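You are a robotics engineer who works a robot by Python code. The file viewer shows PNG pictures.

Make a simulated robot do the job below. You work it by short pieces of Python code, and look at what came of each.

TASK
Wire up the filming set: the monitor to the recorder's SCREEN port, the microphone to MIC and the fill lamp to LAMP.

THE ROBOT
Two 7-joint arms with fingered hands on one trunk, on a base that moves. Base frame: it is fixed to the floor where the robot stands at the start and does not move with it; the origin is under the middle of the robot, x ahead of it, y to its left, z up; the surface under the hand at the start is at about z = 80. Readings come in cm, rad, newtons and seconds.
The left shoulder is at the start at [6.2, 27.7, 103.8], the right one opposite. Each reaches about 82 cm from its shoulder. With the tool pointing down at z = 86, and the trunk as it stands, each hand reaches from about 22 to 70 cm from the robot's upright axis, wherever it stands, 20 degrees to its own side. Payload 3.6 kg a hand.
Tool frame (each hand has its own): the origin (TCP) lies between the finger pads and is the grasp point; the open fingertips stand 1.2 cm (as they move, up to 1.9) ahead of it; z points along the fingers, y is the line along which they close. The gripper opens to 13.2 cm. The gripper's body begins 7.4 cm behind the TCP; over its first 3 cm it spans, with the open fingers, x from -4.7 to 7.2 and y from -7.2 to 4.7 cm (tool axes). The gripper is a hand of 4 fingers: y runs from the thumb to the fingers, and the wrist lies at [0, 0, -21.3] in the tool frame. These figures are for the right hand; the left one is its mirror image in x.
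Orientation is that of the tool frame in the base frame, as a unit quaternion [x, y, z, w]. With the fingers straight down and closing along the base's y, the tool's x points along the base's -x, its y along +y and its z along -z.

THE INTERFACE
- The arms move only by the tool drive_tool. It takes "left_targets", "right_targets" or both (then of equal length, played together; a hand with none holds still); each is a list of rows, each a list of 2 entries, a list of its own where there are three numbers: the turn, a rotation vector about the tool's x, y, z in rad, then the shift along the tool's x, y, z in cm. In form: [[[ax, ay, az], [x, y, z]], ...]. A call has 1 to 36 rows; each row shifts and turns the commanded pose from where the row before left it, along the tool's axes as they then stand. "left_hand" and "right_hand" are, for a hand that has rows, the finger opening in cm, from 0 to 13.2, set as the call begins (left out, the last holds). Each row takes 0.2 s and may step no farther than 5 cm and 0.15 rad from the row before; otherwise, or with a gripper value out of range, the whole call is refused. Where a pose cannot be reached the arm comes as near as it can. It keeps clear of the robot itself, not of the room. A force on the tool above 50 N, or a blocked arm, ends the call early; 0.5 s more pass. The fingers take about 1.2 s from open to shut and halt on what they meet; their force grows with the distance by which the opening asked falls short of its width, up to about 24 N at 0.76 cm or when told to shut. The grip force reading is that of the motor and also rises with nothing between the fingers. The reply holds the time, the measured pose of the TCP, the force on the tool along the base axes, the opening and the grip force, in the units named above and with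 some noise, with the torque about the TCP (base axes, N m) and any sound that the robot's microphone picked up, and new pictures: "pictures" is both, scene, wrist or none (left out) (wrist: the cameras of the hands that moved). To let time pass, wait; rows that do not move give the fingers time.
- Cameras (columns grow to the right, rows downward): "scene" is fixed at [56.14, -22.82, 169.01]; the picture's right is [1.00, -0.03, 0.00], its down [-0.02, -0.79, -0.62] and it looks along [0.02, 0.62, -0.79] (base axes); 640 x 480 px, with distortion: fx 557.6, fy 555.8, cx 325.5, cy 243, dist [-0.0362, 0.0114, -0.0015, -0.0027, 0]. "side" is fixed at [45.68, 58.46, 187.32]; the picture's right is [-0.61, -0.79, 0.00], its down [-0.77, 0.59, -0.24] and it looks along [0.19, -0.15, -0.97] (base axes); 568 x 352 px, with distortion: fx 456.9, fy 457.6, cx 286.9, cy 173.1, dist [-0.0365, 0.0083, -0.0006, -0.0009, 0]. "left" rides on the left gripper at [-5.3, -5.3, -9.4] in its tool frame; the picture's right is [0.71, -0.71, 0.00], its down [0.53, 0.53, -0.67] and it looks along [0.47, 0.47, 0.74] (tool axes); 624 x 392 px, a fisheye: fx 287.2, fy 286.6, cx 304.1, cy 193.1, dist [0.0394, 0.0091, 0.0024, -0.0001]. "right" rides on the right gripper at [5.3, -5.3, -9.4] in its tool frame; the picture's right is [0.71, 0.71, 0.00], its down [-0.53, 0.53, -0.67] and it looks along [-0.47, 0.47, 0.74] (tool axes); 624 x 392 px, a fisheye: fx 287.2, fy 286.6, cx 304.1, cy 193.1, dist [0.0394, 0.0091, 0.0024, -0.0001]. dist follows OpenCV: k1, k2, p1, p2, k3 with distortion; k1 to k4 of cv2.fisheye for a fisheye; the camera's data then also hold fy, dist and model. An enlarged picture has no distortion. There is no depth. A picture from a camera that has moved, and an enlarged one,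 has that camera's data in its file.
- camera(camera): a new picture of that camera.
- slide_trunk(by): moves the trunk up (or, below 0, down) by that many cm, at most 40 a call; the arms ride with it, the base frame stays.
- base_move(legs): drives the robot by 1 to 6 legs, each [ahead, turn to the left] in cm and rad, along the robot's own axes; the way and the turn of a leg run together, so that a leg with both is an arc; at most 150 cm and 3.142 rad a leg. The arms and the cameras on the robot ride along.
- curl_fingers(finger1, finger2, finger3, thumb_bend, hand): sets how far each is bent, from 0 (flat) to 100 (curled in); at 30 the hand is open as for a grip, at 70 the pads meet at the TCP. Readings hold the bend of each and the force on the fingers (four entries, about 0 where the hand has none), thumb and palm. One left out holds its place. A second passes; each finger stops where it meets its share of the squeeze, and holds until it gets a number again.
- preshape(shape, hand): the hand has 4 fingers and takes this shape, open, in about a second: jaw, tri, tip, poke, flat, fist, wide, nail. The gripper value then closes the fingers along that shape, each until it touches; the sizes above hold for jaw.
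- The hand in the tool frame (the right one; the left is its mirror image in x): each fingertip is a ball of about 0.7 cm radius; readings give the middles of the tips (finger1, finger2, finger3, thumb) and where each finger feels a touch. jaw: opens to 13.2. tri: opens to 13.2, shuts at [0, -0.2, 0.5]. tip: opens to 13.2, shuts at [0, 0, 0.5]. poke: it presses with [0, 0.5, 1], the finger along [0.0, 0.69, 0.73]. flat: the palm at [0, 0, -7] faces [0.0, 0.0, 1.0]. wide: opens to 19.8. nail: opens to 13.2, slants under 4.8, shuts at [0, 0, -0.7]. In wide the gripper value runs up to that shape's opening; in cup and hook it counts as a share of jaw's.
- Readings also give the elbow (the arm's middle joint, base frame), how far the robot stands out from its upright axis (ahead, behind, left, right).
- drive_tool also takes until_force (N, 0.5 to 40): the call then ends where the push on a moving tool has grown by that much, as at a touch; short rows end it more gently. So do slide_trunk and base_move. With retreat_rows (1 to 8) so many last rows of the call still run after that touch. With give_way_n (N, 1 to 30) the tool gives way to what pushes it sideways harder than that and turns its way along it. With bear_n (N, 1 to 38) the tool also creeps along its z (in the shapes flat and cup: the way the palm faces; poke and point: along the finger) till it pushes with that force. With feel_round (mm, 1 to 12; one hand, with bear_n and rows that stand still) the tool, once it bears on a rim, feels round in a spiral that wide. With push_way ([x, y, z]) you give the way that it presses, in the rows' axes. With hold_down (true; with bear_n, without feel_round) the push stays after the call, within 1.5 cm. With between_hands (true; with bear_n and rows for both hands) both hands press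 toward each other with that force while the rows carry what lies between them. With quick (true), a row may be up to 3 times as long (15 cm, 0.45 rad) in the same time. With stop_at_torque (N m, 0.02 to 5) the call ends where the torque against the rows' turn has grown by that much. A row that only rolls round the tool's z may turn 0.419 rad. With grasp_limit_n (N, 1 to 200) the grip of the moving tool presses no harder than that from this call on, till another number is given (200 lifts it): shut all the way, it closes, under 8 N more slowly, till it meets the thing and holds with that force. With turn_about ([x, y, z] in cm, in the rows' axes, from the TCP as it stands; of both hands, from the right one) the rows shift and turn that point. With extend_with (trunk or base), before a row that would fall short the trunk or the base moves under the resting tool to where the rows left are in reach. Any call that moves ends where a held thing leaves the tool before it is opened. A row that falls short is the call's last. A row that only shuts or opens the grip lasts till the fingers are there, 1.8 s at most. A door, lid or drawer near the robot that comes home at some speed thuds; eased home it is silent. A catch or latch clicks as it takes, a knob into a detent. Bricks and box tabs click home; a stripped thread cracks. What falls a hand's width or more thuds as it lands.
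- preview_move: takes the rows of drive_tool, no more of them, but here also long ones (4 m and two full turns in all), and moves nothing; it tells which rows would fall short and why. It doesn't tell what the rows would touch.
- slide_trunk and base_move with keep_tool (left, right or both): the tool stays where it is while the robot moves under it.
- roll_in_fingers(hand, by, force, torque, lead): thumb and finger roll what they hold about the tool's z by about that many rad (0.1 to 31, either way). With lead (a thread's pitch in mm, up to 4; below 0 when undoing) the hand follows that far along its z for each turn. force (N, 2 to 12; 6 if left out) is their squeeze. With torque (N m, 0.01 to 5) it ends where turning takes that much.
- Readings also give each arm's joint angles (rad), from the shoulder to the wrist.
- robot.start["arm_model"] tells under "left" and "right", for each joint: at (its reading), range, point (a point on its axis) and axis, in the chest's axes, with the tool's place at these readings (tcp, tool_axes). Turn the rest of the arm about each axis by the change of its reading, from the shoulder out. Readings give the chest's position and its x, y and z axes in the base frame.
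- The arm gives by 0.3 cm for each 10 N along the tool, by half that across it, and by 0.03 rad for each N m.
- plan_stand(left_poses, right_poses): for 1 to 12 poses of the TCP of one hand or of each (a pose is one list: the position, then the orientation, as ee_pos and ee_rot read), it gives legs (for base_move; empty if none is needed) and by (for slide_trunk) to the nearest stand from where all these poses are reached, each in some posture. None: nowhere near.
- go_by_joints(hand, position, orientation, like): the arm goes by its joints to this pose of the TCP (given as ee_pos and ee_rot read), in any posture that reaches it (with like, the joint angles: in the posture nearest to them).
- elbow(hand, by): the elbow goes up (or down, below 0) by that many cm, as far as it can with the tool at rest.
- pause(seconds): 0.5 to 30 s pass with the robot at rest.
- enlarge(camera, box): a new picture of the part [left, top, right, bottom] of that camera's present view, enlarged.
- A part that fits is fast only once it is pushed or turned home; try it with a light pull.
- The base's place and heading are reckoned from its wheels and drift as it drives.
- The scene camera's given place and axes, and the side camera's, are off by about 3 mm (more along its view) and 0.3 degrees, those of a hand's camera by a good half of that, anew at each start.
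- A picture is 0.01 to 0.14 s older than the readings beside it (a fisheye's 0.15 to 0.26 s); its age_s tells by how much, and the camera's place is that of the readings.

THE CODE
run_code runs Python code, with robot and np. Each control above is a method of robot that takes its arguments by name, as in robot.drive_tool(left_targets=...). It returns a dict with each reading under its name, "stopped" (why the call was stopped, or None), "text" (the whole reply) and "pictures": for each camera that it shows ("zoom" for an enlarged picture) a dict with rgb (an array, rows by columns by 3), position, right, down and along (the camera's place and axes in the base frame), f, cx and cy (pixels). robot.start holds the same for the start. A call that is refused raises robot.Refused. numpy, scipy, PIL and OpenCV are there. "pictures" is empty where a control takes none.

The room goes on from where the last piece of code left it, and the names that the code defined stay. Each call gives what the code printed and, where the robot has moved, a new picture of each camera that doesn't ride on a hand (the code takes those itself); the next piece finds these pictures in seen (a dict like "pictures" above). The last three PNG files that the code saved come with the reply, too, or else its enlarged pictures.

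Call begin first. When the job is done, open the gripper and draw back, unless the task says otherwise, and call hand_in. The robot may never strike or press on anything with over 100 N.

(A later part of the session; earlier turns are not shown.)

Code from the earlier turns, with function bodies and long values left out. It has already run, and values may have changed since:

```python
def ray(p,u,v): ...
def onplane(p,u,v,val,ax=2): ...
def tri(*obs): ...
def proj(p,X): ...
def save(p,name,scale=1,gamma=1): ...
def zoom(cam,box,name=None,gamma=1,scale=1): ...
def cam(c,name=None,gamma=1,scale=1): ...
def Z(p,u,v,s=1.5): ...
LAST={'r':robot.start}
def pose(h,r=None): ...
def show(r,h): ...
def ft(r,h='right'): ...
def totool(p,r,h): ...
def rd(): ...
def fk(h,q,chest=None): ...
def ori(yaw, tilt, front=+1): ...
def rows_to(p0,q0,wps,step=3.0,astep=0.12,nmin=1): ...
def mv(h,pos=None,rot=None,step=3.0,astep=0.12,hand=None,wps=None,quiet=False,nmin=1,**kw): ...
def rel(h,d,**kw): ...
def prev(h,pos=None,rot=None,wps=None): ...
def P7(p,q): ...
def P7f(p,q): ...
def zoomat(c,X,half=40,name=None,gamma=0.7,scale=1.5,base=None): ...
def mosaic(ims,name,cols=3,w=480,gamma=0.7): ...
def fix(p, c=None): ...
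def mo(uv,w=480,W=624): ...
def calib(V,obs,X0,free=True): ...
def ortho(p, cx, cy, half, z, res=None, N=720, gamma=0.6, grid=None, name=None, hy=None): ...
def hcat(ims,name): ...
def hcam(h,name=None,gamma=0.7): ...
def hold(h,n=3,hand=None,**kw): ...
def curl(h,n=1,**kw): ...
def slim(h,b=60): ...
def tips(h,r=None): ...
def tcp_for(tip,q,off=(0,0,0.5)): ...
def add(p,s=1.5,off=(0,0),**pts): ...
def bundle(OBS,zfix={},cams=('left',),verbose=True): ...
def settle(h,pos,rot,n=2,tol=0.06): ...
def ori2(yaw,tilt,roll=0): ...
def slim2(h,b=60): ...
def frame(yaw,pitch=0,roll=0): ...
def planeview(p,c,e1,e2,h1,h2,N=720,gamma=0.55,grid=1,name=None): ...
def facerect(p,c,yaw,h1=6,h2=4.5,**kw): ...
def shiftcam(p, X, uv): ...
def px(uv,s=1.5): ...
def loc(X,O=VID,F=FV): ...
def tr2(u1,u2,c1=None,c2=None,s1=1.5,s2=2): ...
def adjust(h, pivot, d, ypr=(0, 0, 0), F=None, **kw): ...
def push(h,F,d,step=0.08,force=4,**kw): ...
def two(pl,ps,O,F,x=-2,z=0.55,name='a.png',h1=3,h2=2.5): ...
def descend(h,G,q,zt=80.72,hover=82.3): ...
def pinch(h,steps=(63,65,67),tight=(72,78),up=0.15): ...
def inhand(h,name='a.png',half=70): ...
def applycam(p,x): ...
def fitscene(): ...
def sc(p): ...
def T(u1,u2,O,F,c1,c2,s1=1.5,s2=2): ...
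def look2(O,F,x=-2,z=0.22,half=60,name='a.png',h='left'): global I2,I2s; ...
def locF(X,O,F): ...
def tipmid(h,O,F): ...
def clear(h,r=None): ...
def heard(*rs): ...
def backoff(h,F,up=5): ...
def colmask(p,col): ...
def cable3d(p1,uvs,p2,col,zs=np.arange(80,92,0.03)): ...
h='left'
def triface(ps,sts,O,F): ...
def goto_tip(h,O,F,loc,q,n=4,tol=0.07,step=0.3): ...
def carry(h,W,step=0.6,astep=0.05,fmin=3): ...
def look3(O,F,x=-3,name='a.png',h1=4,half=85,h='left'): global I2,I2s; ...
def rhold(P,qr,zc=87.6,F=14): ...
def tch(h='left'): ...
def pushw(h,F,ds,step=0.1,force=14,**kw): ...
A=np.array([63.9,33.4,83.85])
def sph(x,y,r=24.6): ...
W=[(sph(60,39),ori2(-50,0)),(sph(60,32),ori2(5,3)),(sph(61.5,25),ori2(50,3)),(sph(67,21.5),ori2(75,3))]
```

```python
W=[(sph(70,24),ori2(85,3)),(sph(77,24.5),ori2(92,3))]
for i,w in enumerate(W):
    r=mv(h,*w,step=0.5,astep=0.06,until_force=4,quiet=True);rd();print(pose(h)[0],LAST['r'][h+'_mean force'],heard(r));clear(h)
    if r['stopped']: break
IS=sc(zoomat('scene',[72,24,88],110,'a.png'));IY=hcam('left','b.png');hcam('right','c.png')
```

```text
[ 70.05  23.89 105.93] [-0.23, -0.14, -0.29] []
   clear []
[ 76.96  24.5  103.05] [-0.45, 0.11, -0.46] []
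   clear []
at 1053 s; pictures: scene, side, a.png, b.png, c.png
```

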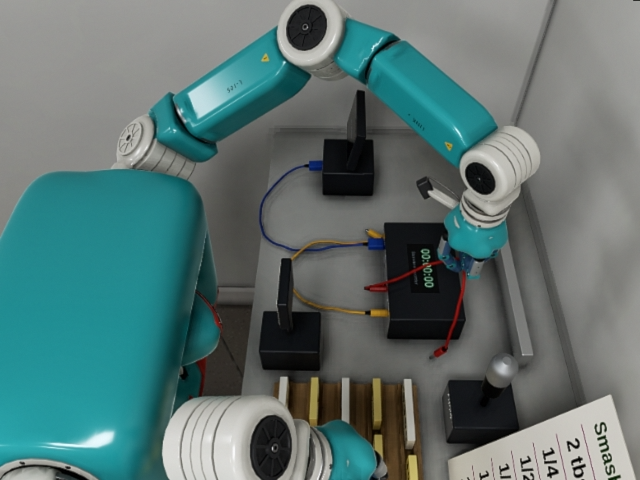

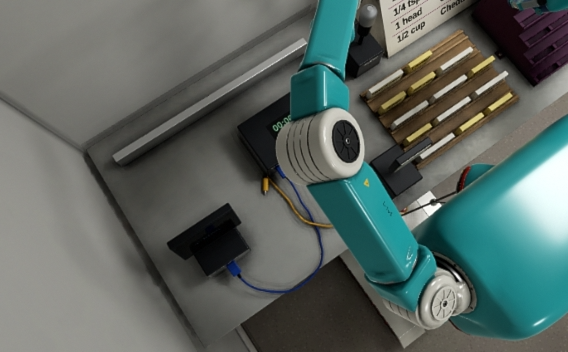

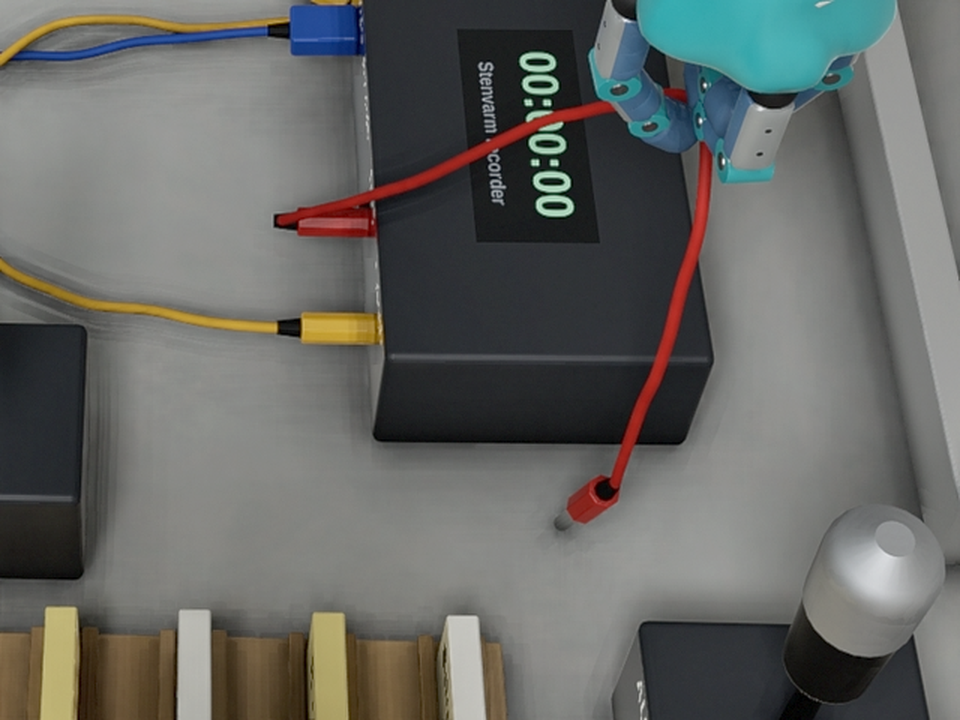

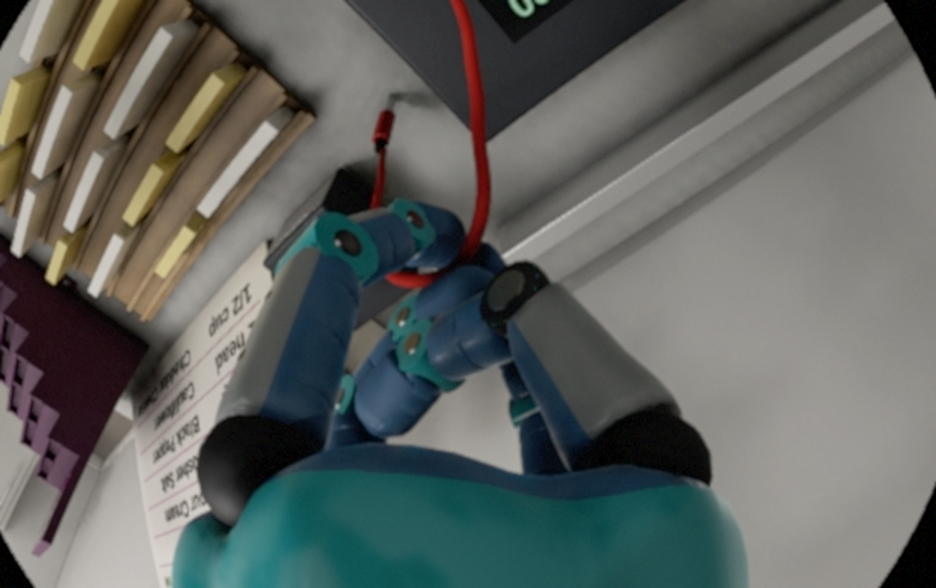

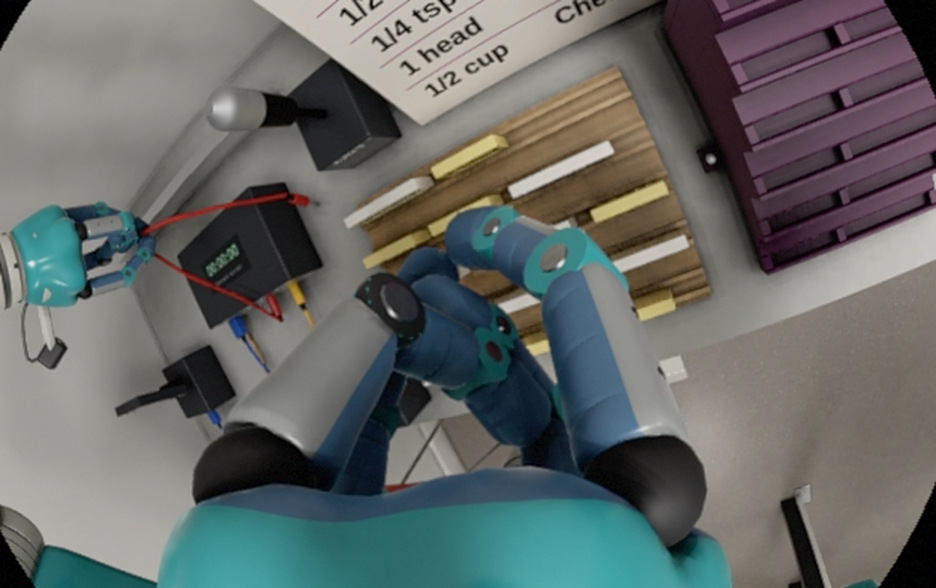

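```python
W=[([69,25,102.6],ori2(92,3)),([63.5,25,100],ori2(92,0)),([61.5,25,95.5],ori2(92,0))]
for i,w in enumerate(W):
    r=mv(h,*w,step=0.5,astep=0.06,until_force=4,quiet=True);rd();print(pose(h)[0],LAST['r'][h+'_mean force'],heard(r));clear(h)
    zoomat('scene',[68,24,88],110,'abc'[i]+'.png')
    if r['stopped']: break
```

```text
[ 69.03  25.15 102.7 ] [-0.09, 0.24, -0.23] []
   clear []
[ 63.31  25.09 100.16] [0.15, -0.49, -0.02] []
   clear []
[61.42 24.9  95.32] [0.05, -0.15, 0.07] []
   clear ['hand-lamp head:4.9', 'cam-lamp head:3.4']
at 1065 s; pictures: scene, side, a.png, b.png, c.png
```

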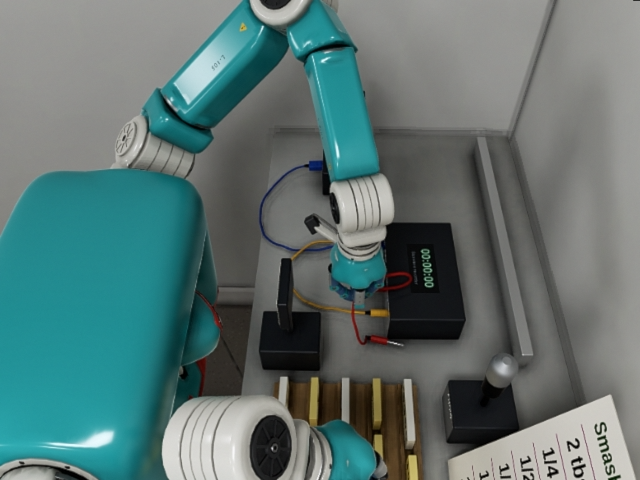

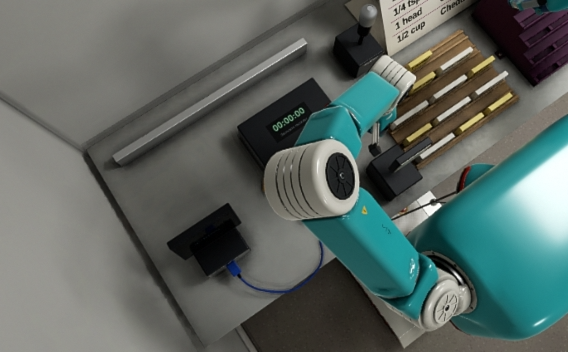

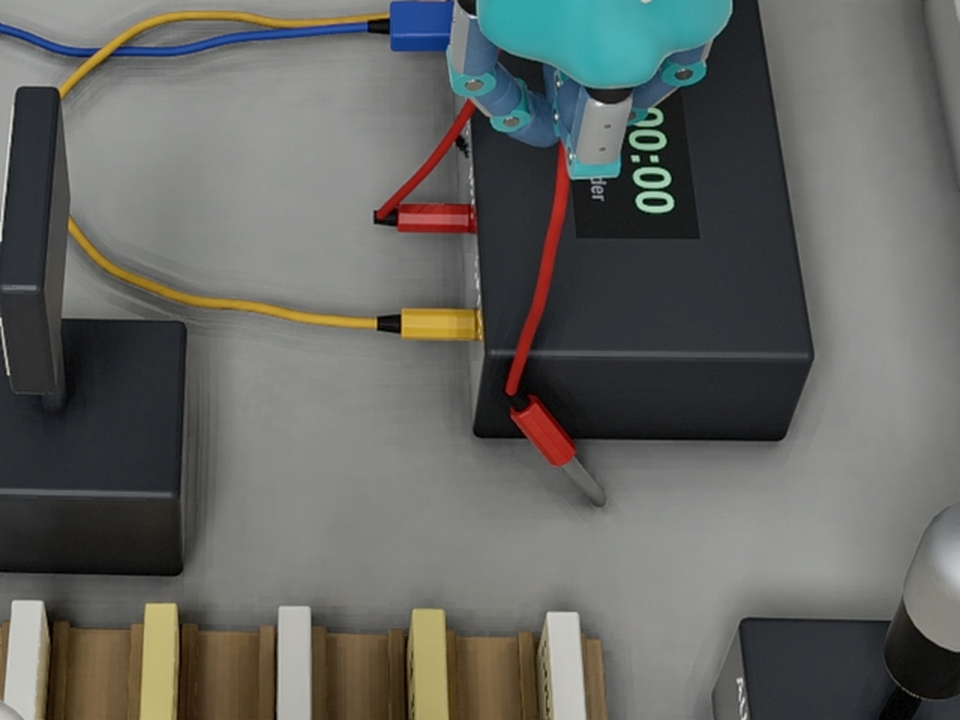

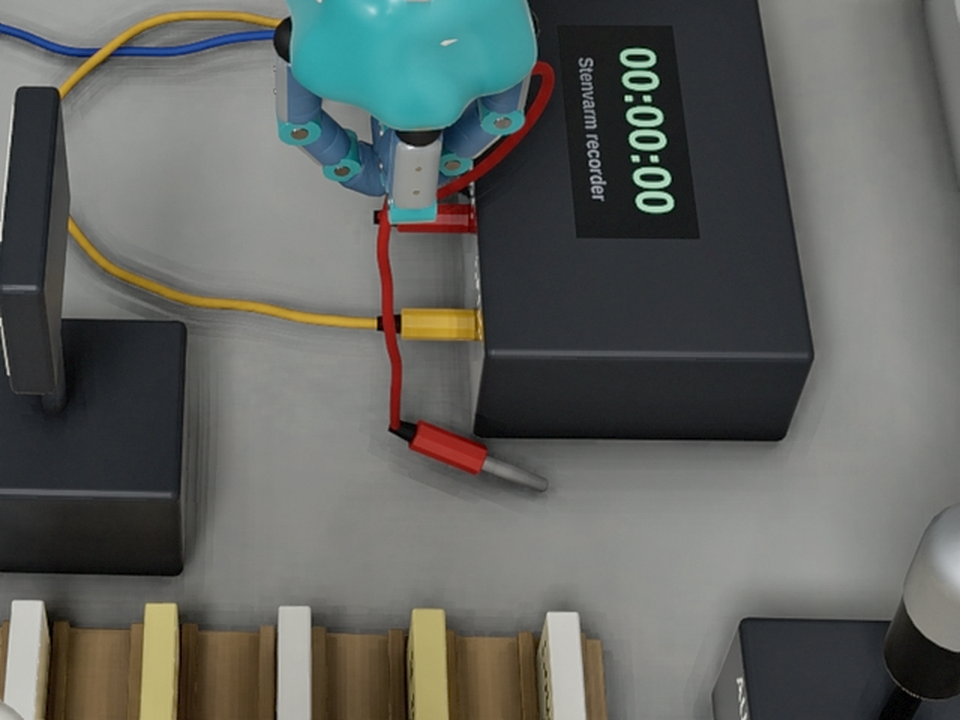

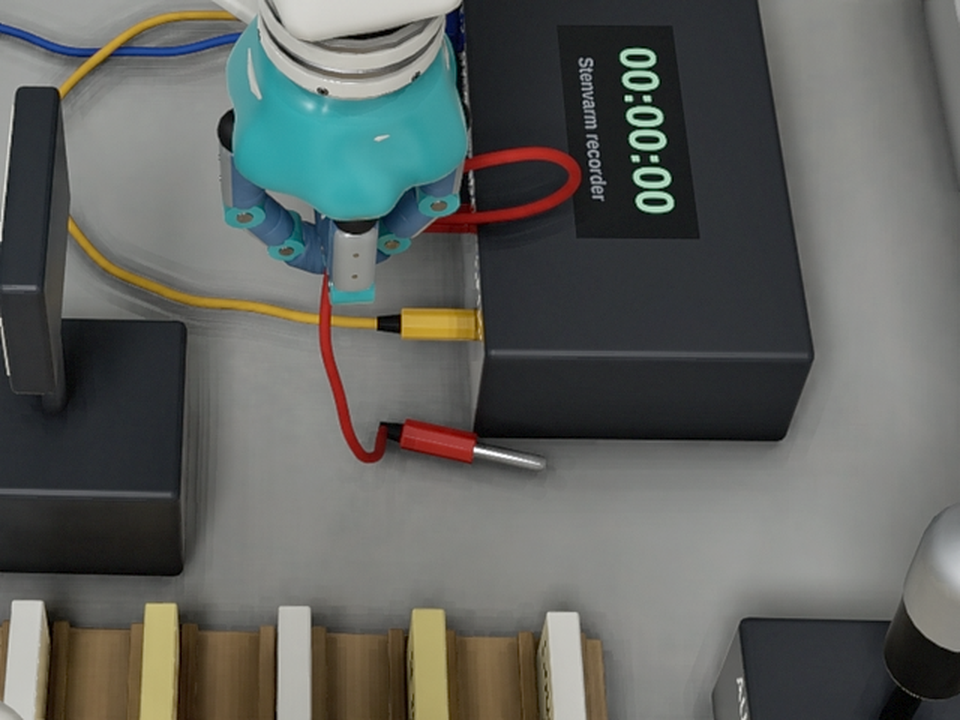

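```python
W=[([65,25,104.5],ori2(92,0)),([68,20.7,104.6],ori2(92,0)),([68,20.5,102.6],ori2(92,0)),([63.5,20.5,100.3],ori2(92,0)),([62,20.5,97.5],ori2(92,0))]
for i,w in enumerate(W):
    r=mv(h,*w,step=0.5,astep=0.06,until_force=4,quiet=True);rd();print(pose(h)[0],LAST['r'][h+'_mean force'],heard(r));clear(h)
    if i in(1,3,4): zoomat('scene',[68,24,88],110,'.a.bc'[i]+'.png')
    if r['stopped']: break
```

```text
[ 65.25  25.09 104.64] [0.1, -0.03, -0.38] []
   clear []
[ 67.84  20.73 104.55] [-0.15, 0.53, -1.58] []
   clear []
[ 67.99  20.36 102.46] [-0.54, 0.12, -0.17] []
   clear []
[ 63.41  20.58 100.41] [0.28, -0.01, 0.21] []
   clear []
[62.14 20.41 97.44] [-0.22, 0.14, -0.04] []
   clear ['cam-lamp head:5.0']
at 1082 s; pictures: scene, side, a.png, b.png, c.png
```

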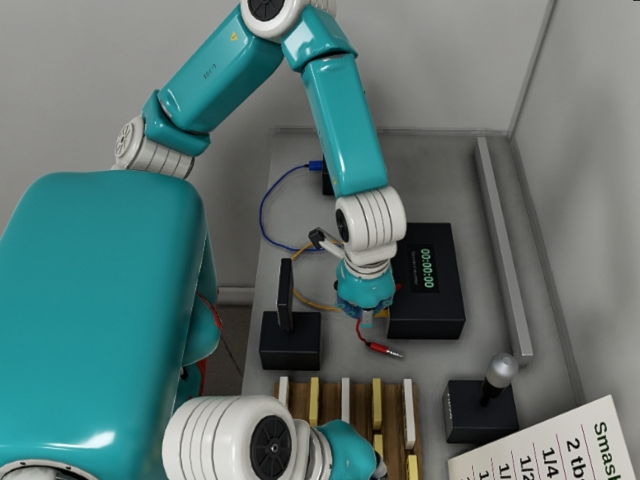

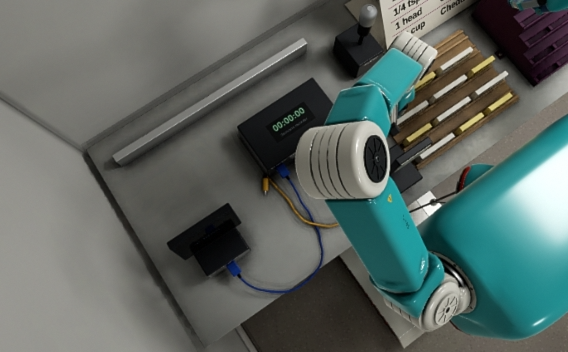

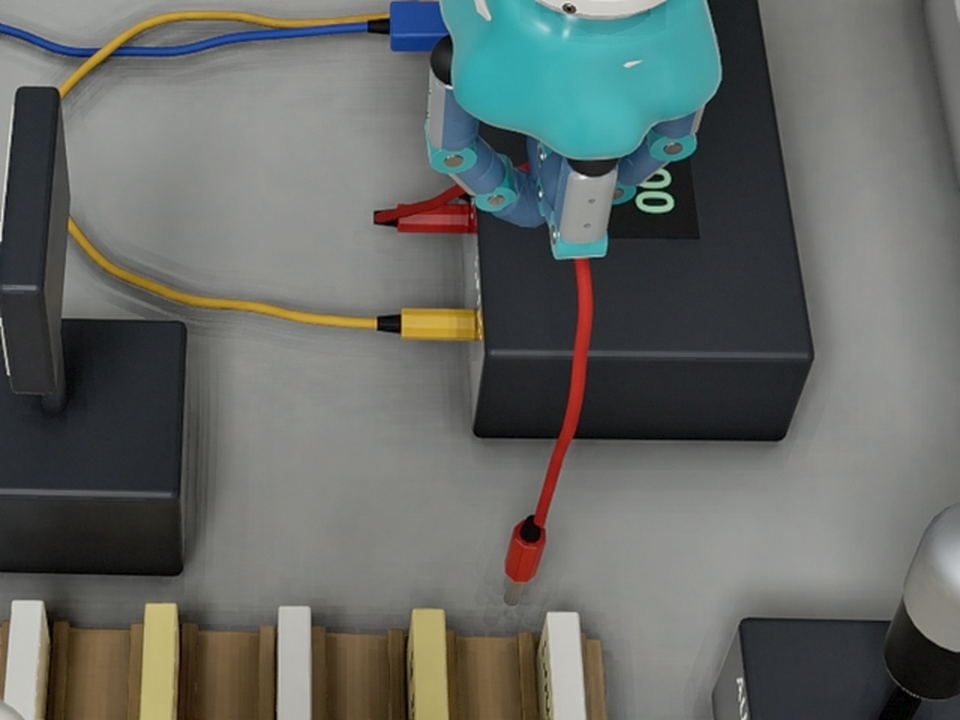

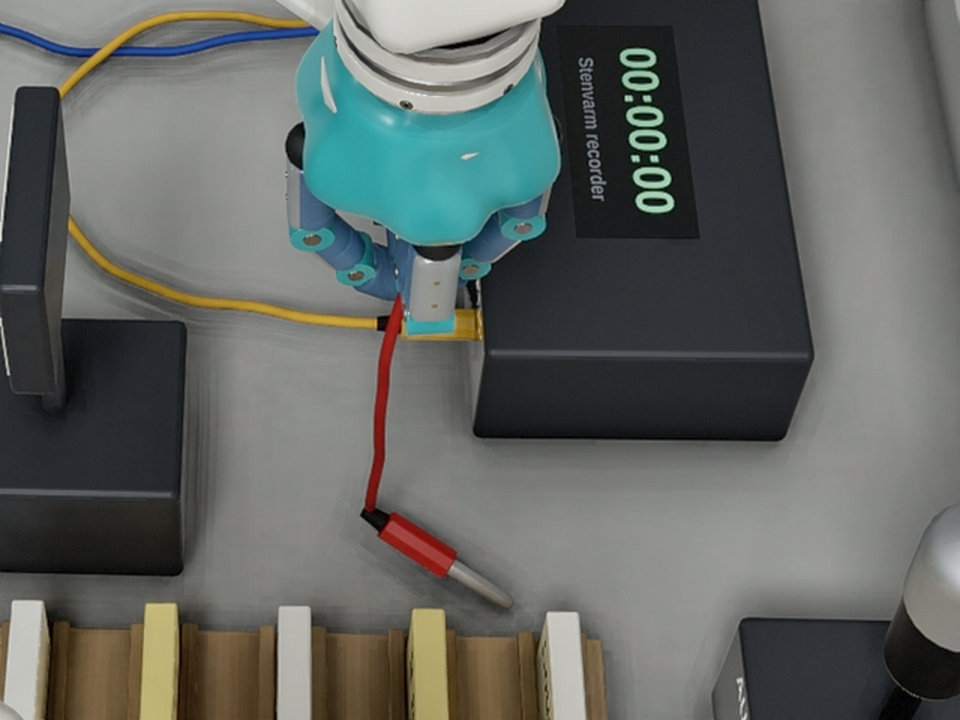

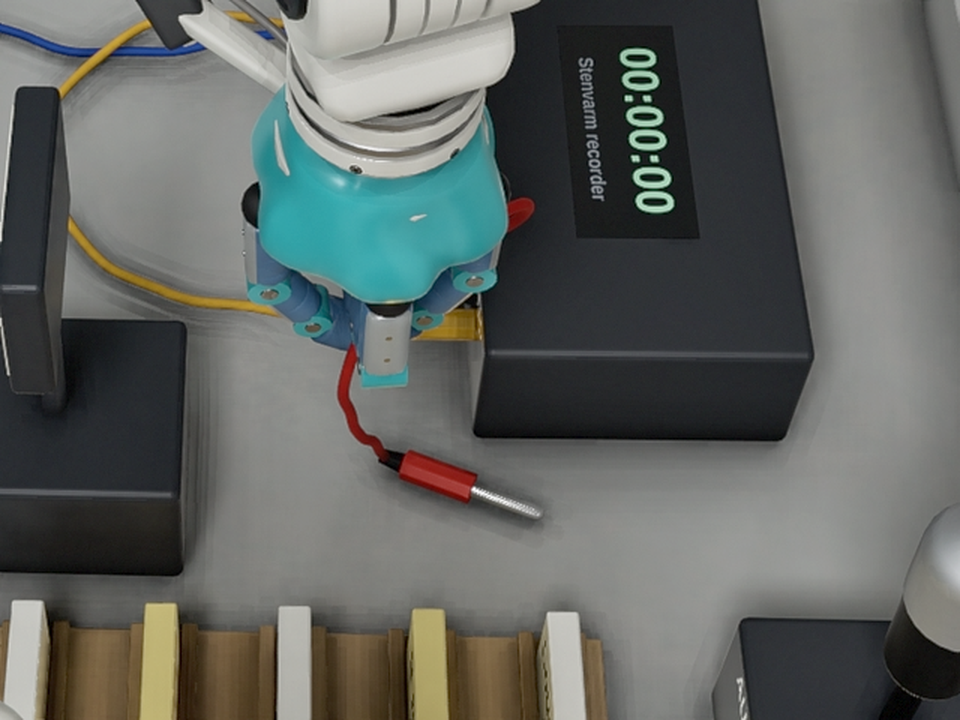

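```python
W=[([63,17.5,97.5],ori2(92,0)),([68,19,96],ori2(92,0)),([72,22,92.5],ori2(92,0))]
for i,w in enumerate(W):
    r=mv(h,*w,step=0.4,astep=0.06,until_force=4,quiet=True);rd();print(pose(h)[0],LAST['r'][h+'_mean force'],heard(r));clear(h)
    zoomat('scene',[68,24,88],110,'abc'[i]+'.png')
    if r['stopped']: break
```

```text
[62.8  17.51 97.7 ] [0.24, -0.02, 0.13] []
   clear ['cam-lamp head:5.5']
[68.16 19.09 96.01] [0.06, 0.06, -0.1] []
   clear []
[71.86 22.07 92.47] [0.24, -0.19, 0.09] []
   clear []
at 1093 s; pictures: scene, side, a.png, b.png, c.png
```

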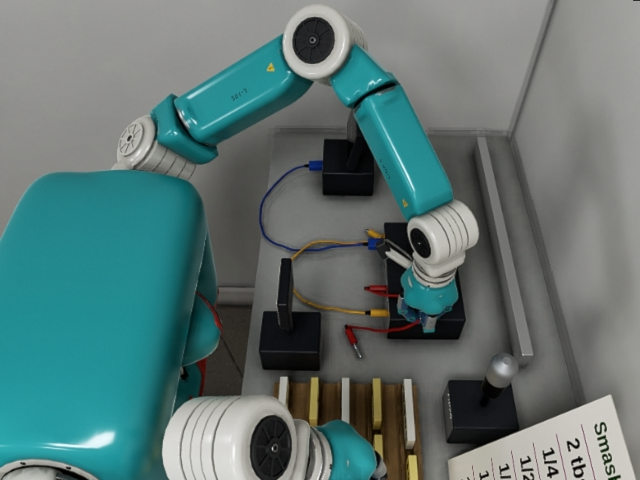

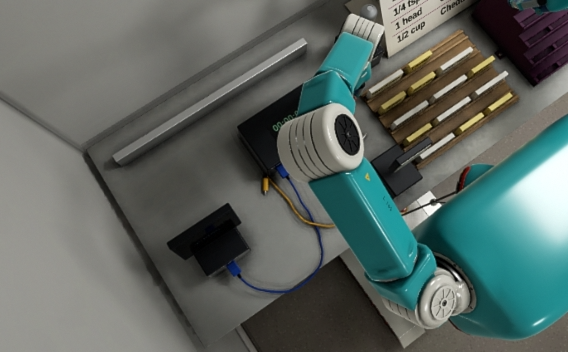

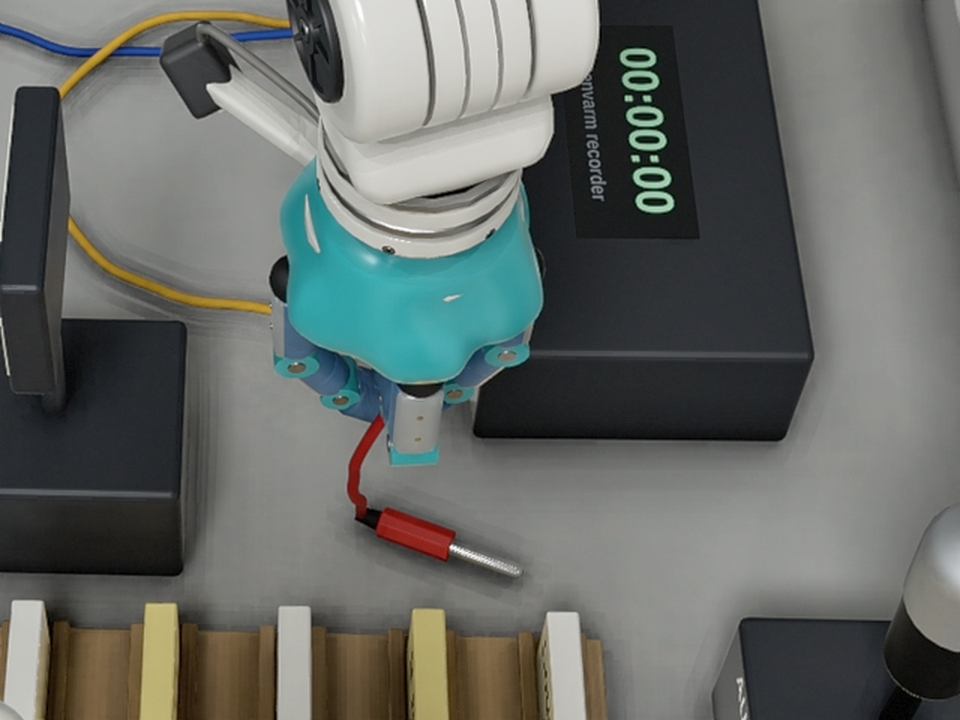

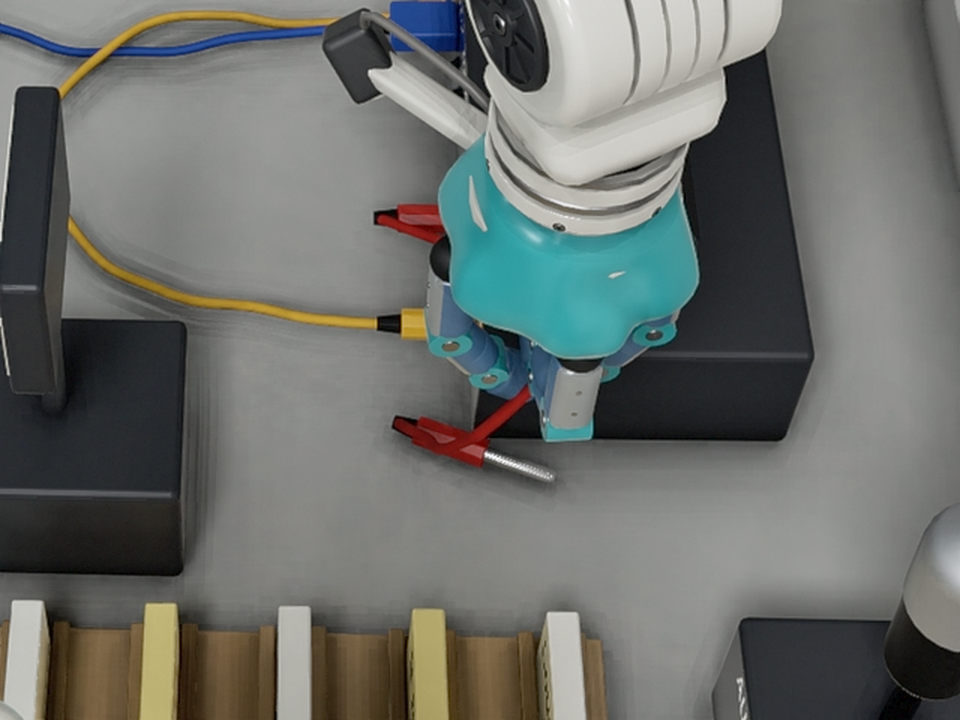

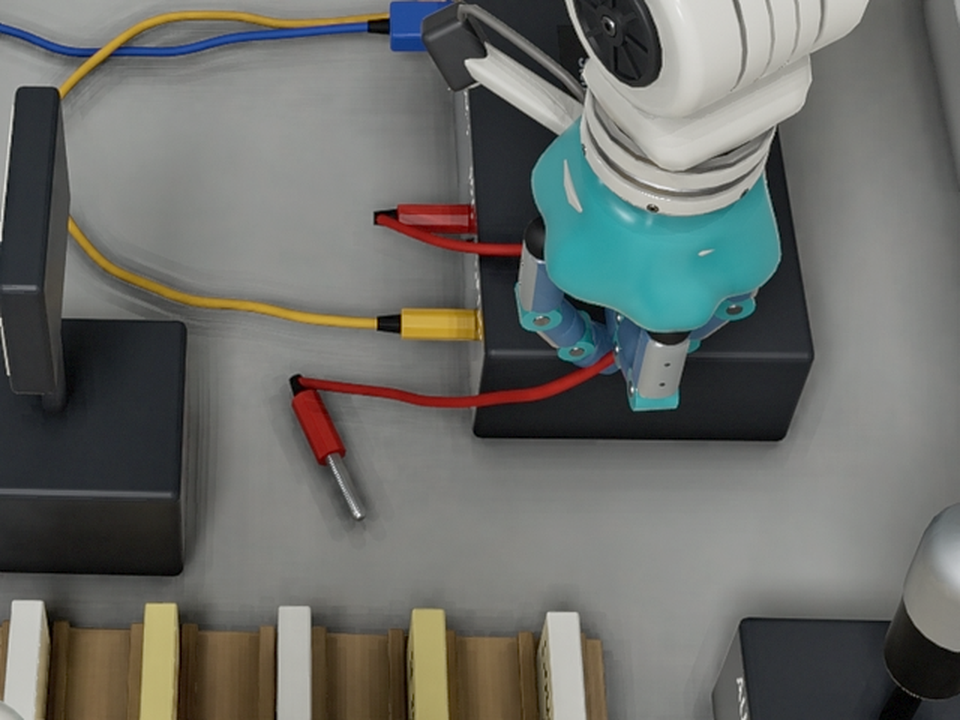

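```python
r=mv(h,[74,23,90],ori2(92,0),step=0.4,until_force=4);clear(h)
r=curl(h,2,finger1=56,finger3=56);print(heard(r))
zoomat('scene',[68,24,88],110,'a.png')
r=rel(h,[0,0,8],step=0.5,until_force=3);print(heard(r))
zoomat('scene',[68,24,88],110,'b.png');hcam('left','c.png')
```

```text
t=1095.3 left pos [74.12 22.85 89.95] z [ 0.    -0.008 -1.   ] y [ 0.038 -0.999  0.008] F [-0.1, -0.5, -0.6] w 3.26 g 0.1 elb [58.86, 43.85, 125.03] stop None
   clear []
[]
t=1101.2 left pos [73.86 22.82 98.09] z [ 0.    -0.008 -1.   ] y [ 0.038 -0.999  0.008] F [0.1, -0.1, 0.1] w 4.24 g 0.1 elb [56.45, 44.77, 128.87] stop None
[]
at 1101 s; pictures: scene, side, a.png, b.png, c.png
```

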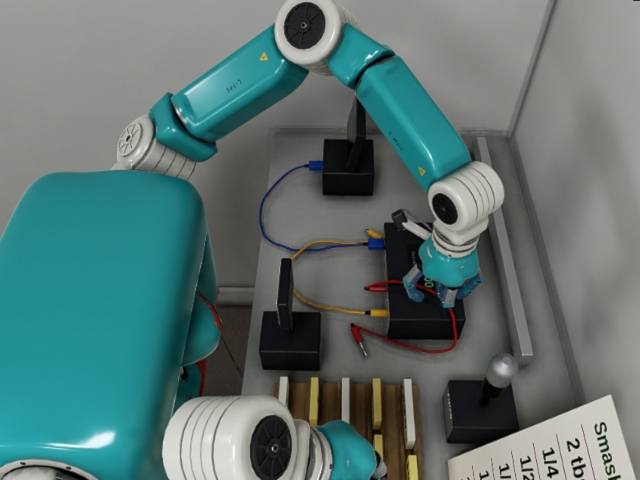

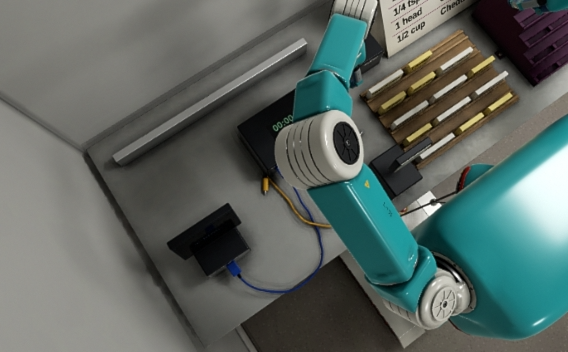

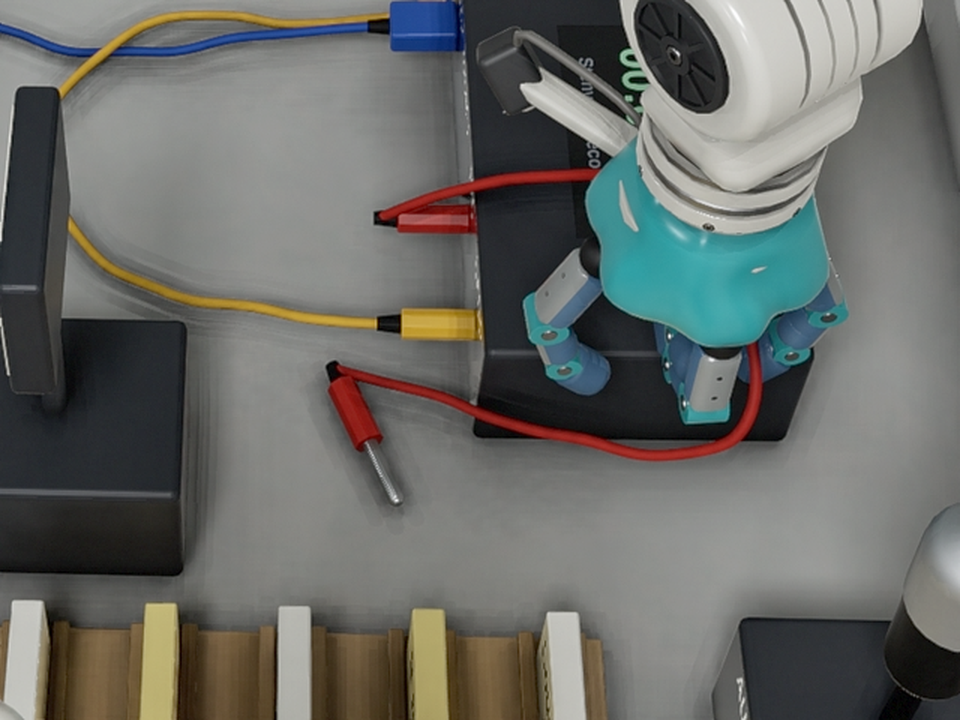

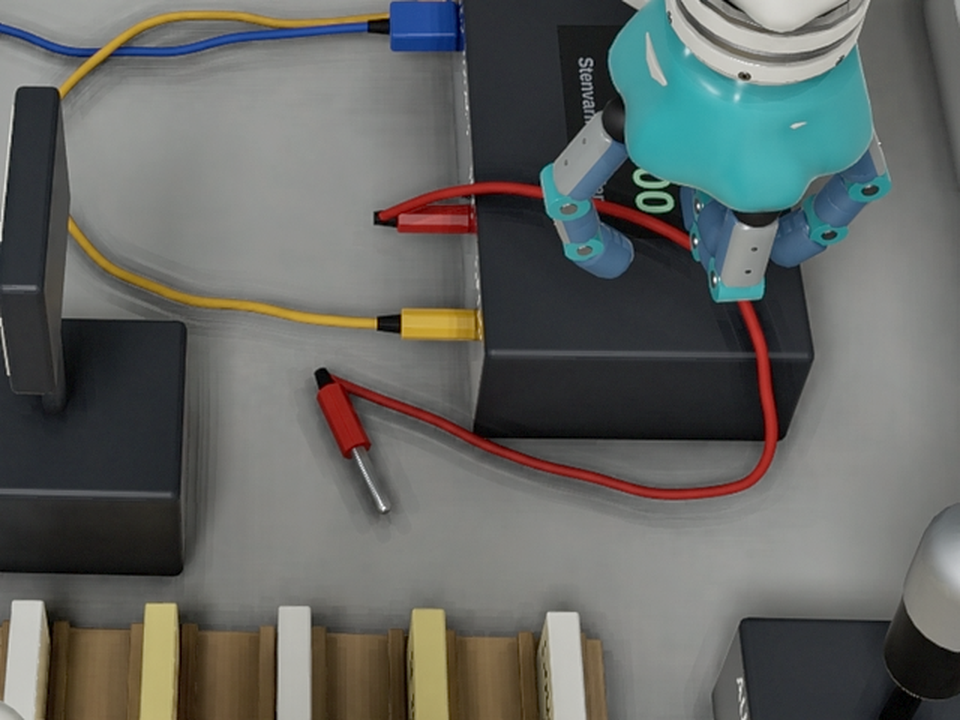

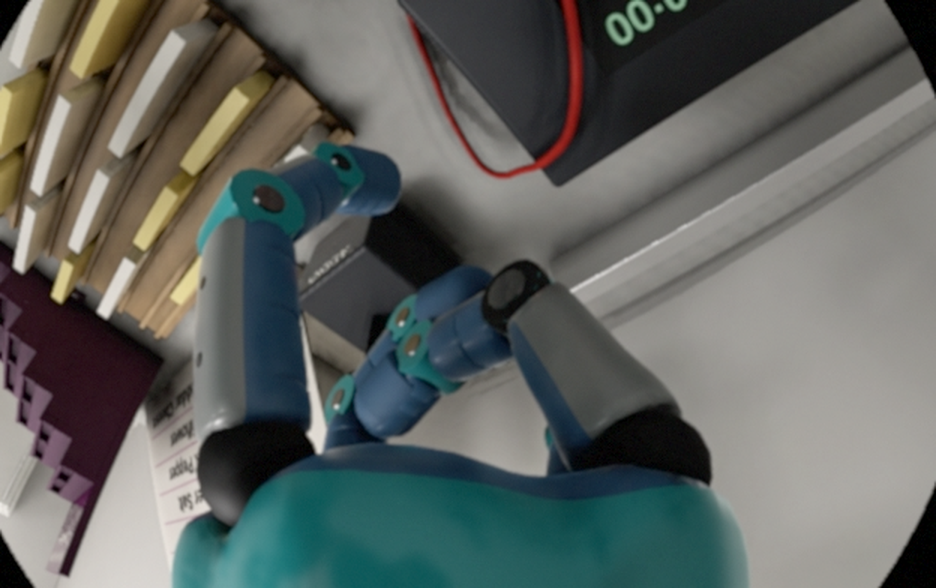

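```python
W=[([70,35,100],ori2(20,5)),([65,47,96],ori2(-35,8)),([65.3,49,89],ori2(-35,8))]
prev(h,wps=W+[([65.6,49.4,81.3],ori2(-35,8))])
for w in W:
    r=mv(h,*w,step=1.2,astep=0.1,until_force=4,quiet=True);clear(h)
    if r['stopped']: break
r=curl(h,1,finger1=63,finger3=63);rd()
O=np.array([66.2,48.9,80.6])
IY=zoomat('left',O,90,'a.png');ortho(IY,66,48.5,5,80.6,name='b.png');ID=zoomat('side',O,40,'c.png')
```

```text
every row is in reach
left fingertips at the last pose, as now bent (base frame): [[67.6, 52.0, 80.8], [66.0, 49.4, 83.5], [64.1, 47.0, 80.8], [63.5, 51.1, 84.7]]
   clear []
   clear ['elbow-wall:5.3']
   clear ['elbow-wall:5.1', 'hand-screen:3.5']
at 1118 s; pictures: scene, side, a.png, b.png, c.png
```

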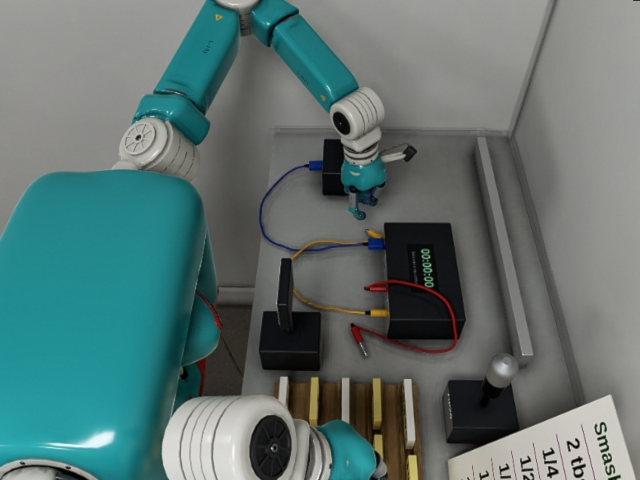

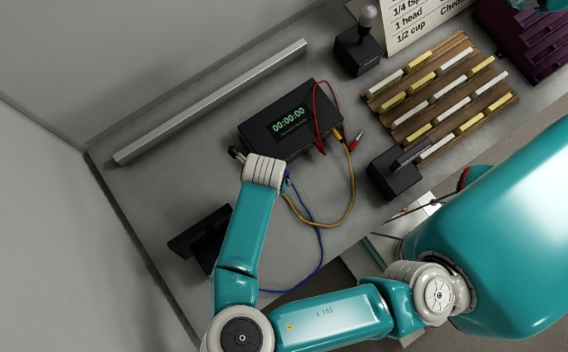

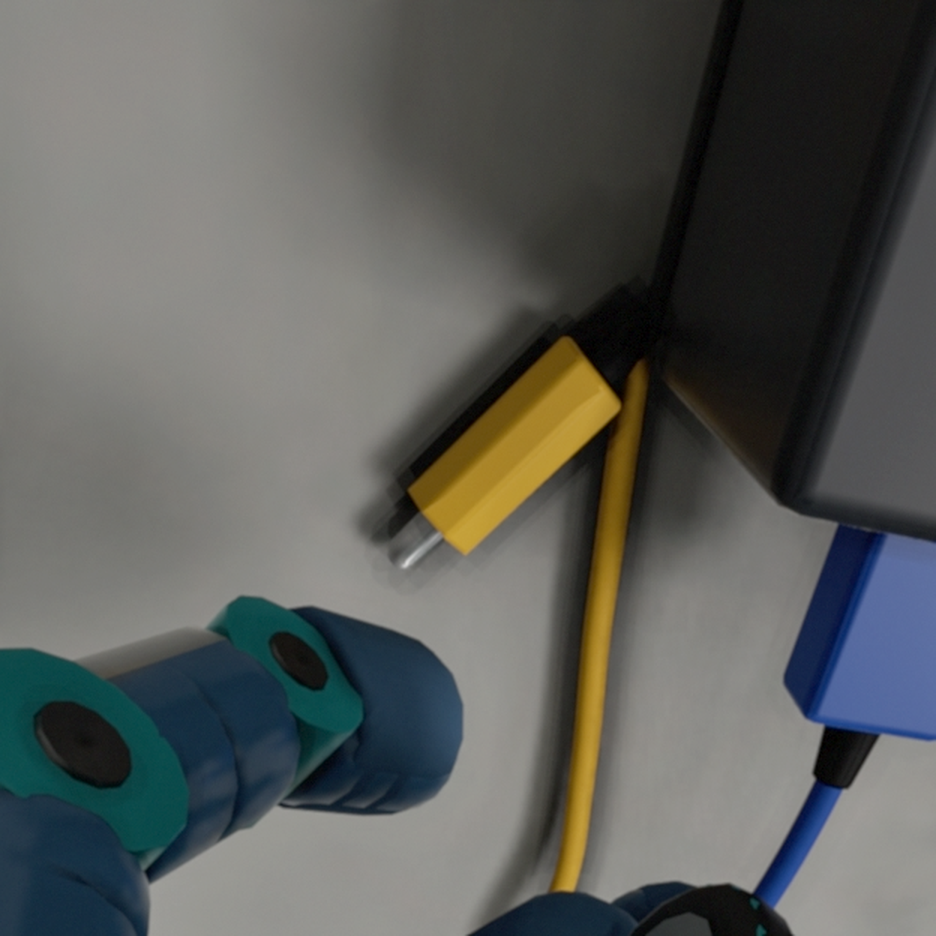

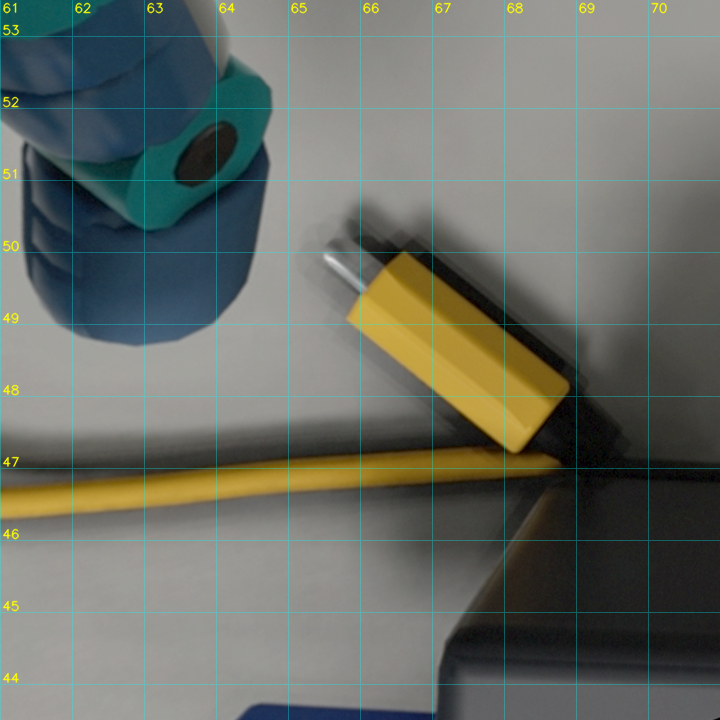

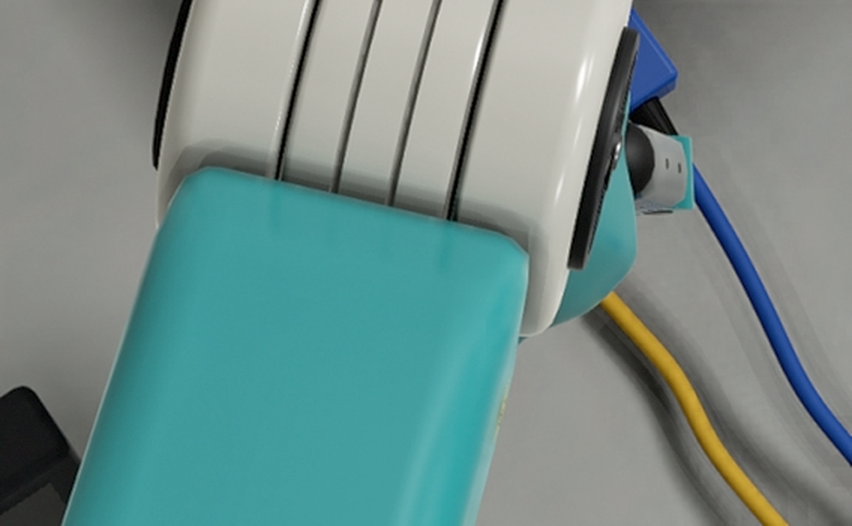

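```python
q=ori2(-39,12);G=np.array([66.8,49.08])
r=curl(h,1,finger1=64,finger3=64)
r=mv(h,tcp_for([*G,85.5],q),q,step=0.5,until_force=3,quiet=True);clear(h)
descend(h,G,q);clear(h)
inhand(h,'a.png',90)
```

```text
clear ['elbow-wall:5.2', 'fore-screen:6.0', 'wrist-screen:4.4', 'hand-screen:2.6']
t=1124.0 left pos [66.7  49.24 82.92] z [ 0.162 -0.132 -0.978] y [-0.759  0.617 -0.209] F [0.5, -1.1, 0.6] w 3.73 g 0.0 elb [45.11, 69.45, 118.14] stop None
t=1127.1 left pos [66.59 49.13 81.35] z [ 0.162 -0.132 -0.978] y [-0.759  0.617 -0.209] F [0.8, -0.5, 2.3] w 3.72 g 1.2 elb [45.77, 69.07, 118.31] stop stopped in row 12 (left hand): the force on the tool changed by as much as was asked; the commanded pose now lies on the row's line, as far along as the tool got
t=1127.6 left pos [66.58 49.15 81.39] z [ 0.164 -0.131 -0.978] y [-0.758  0.617 -0.21 ] F [1.4, 0.7, 2.6] w 3.74 g 1.4 elb [45.77, 69.07, 118.31] stop None
[[67.704 50.3   80.759]
 [65.597 47.695 80.899]]
fingers [[-1.6, -0.01, 0.65], [0.02, -0.55, -2.2], [1.75, -0.05, 0.51], [0.04, 2.26, -3.83]] [64.0, 86.0, 63.0, 100.0] 3.74 [2.5, 0.1, 0.5, 0.0, 0.1, 0.0] 1.4
   clear ['elbow-wall:5.5', 'fore-screen:2.5', 'wrist-screen:1.2', 'hand-screen:1.9']
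at 1128 s; pictures: scene, side, a.png
```

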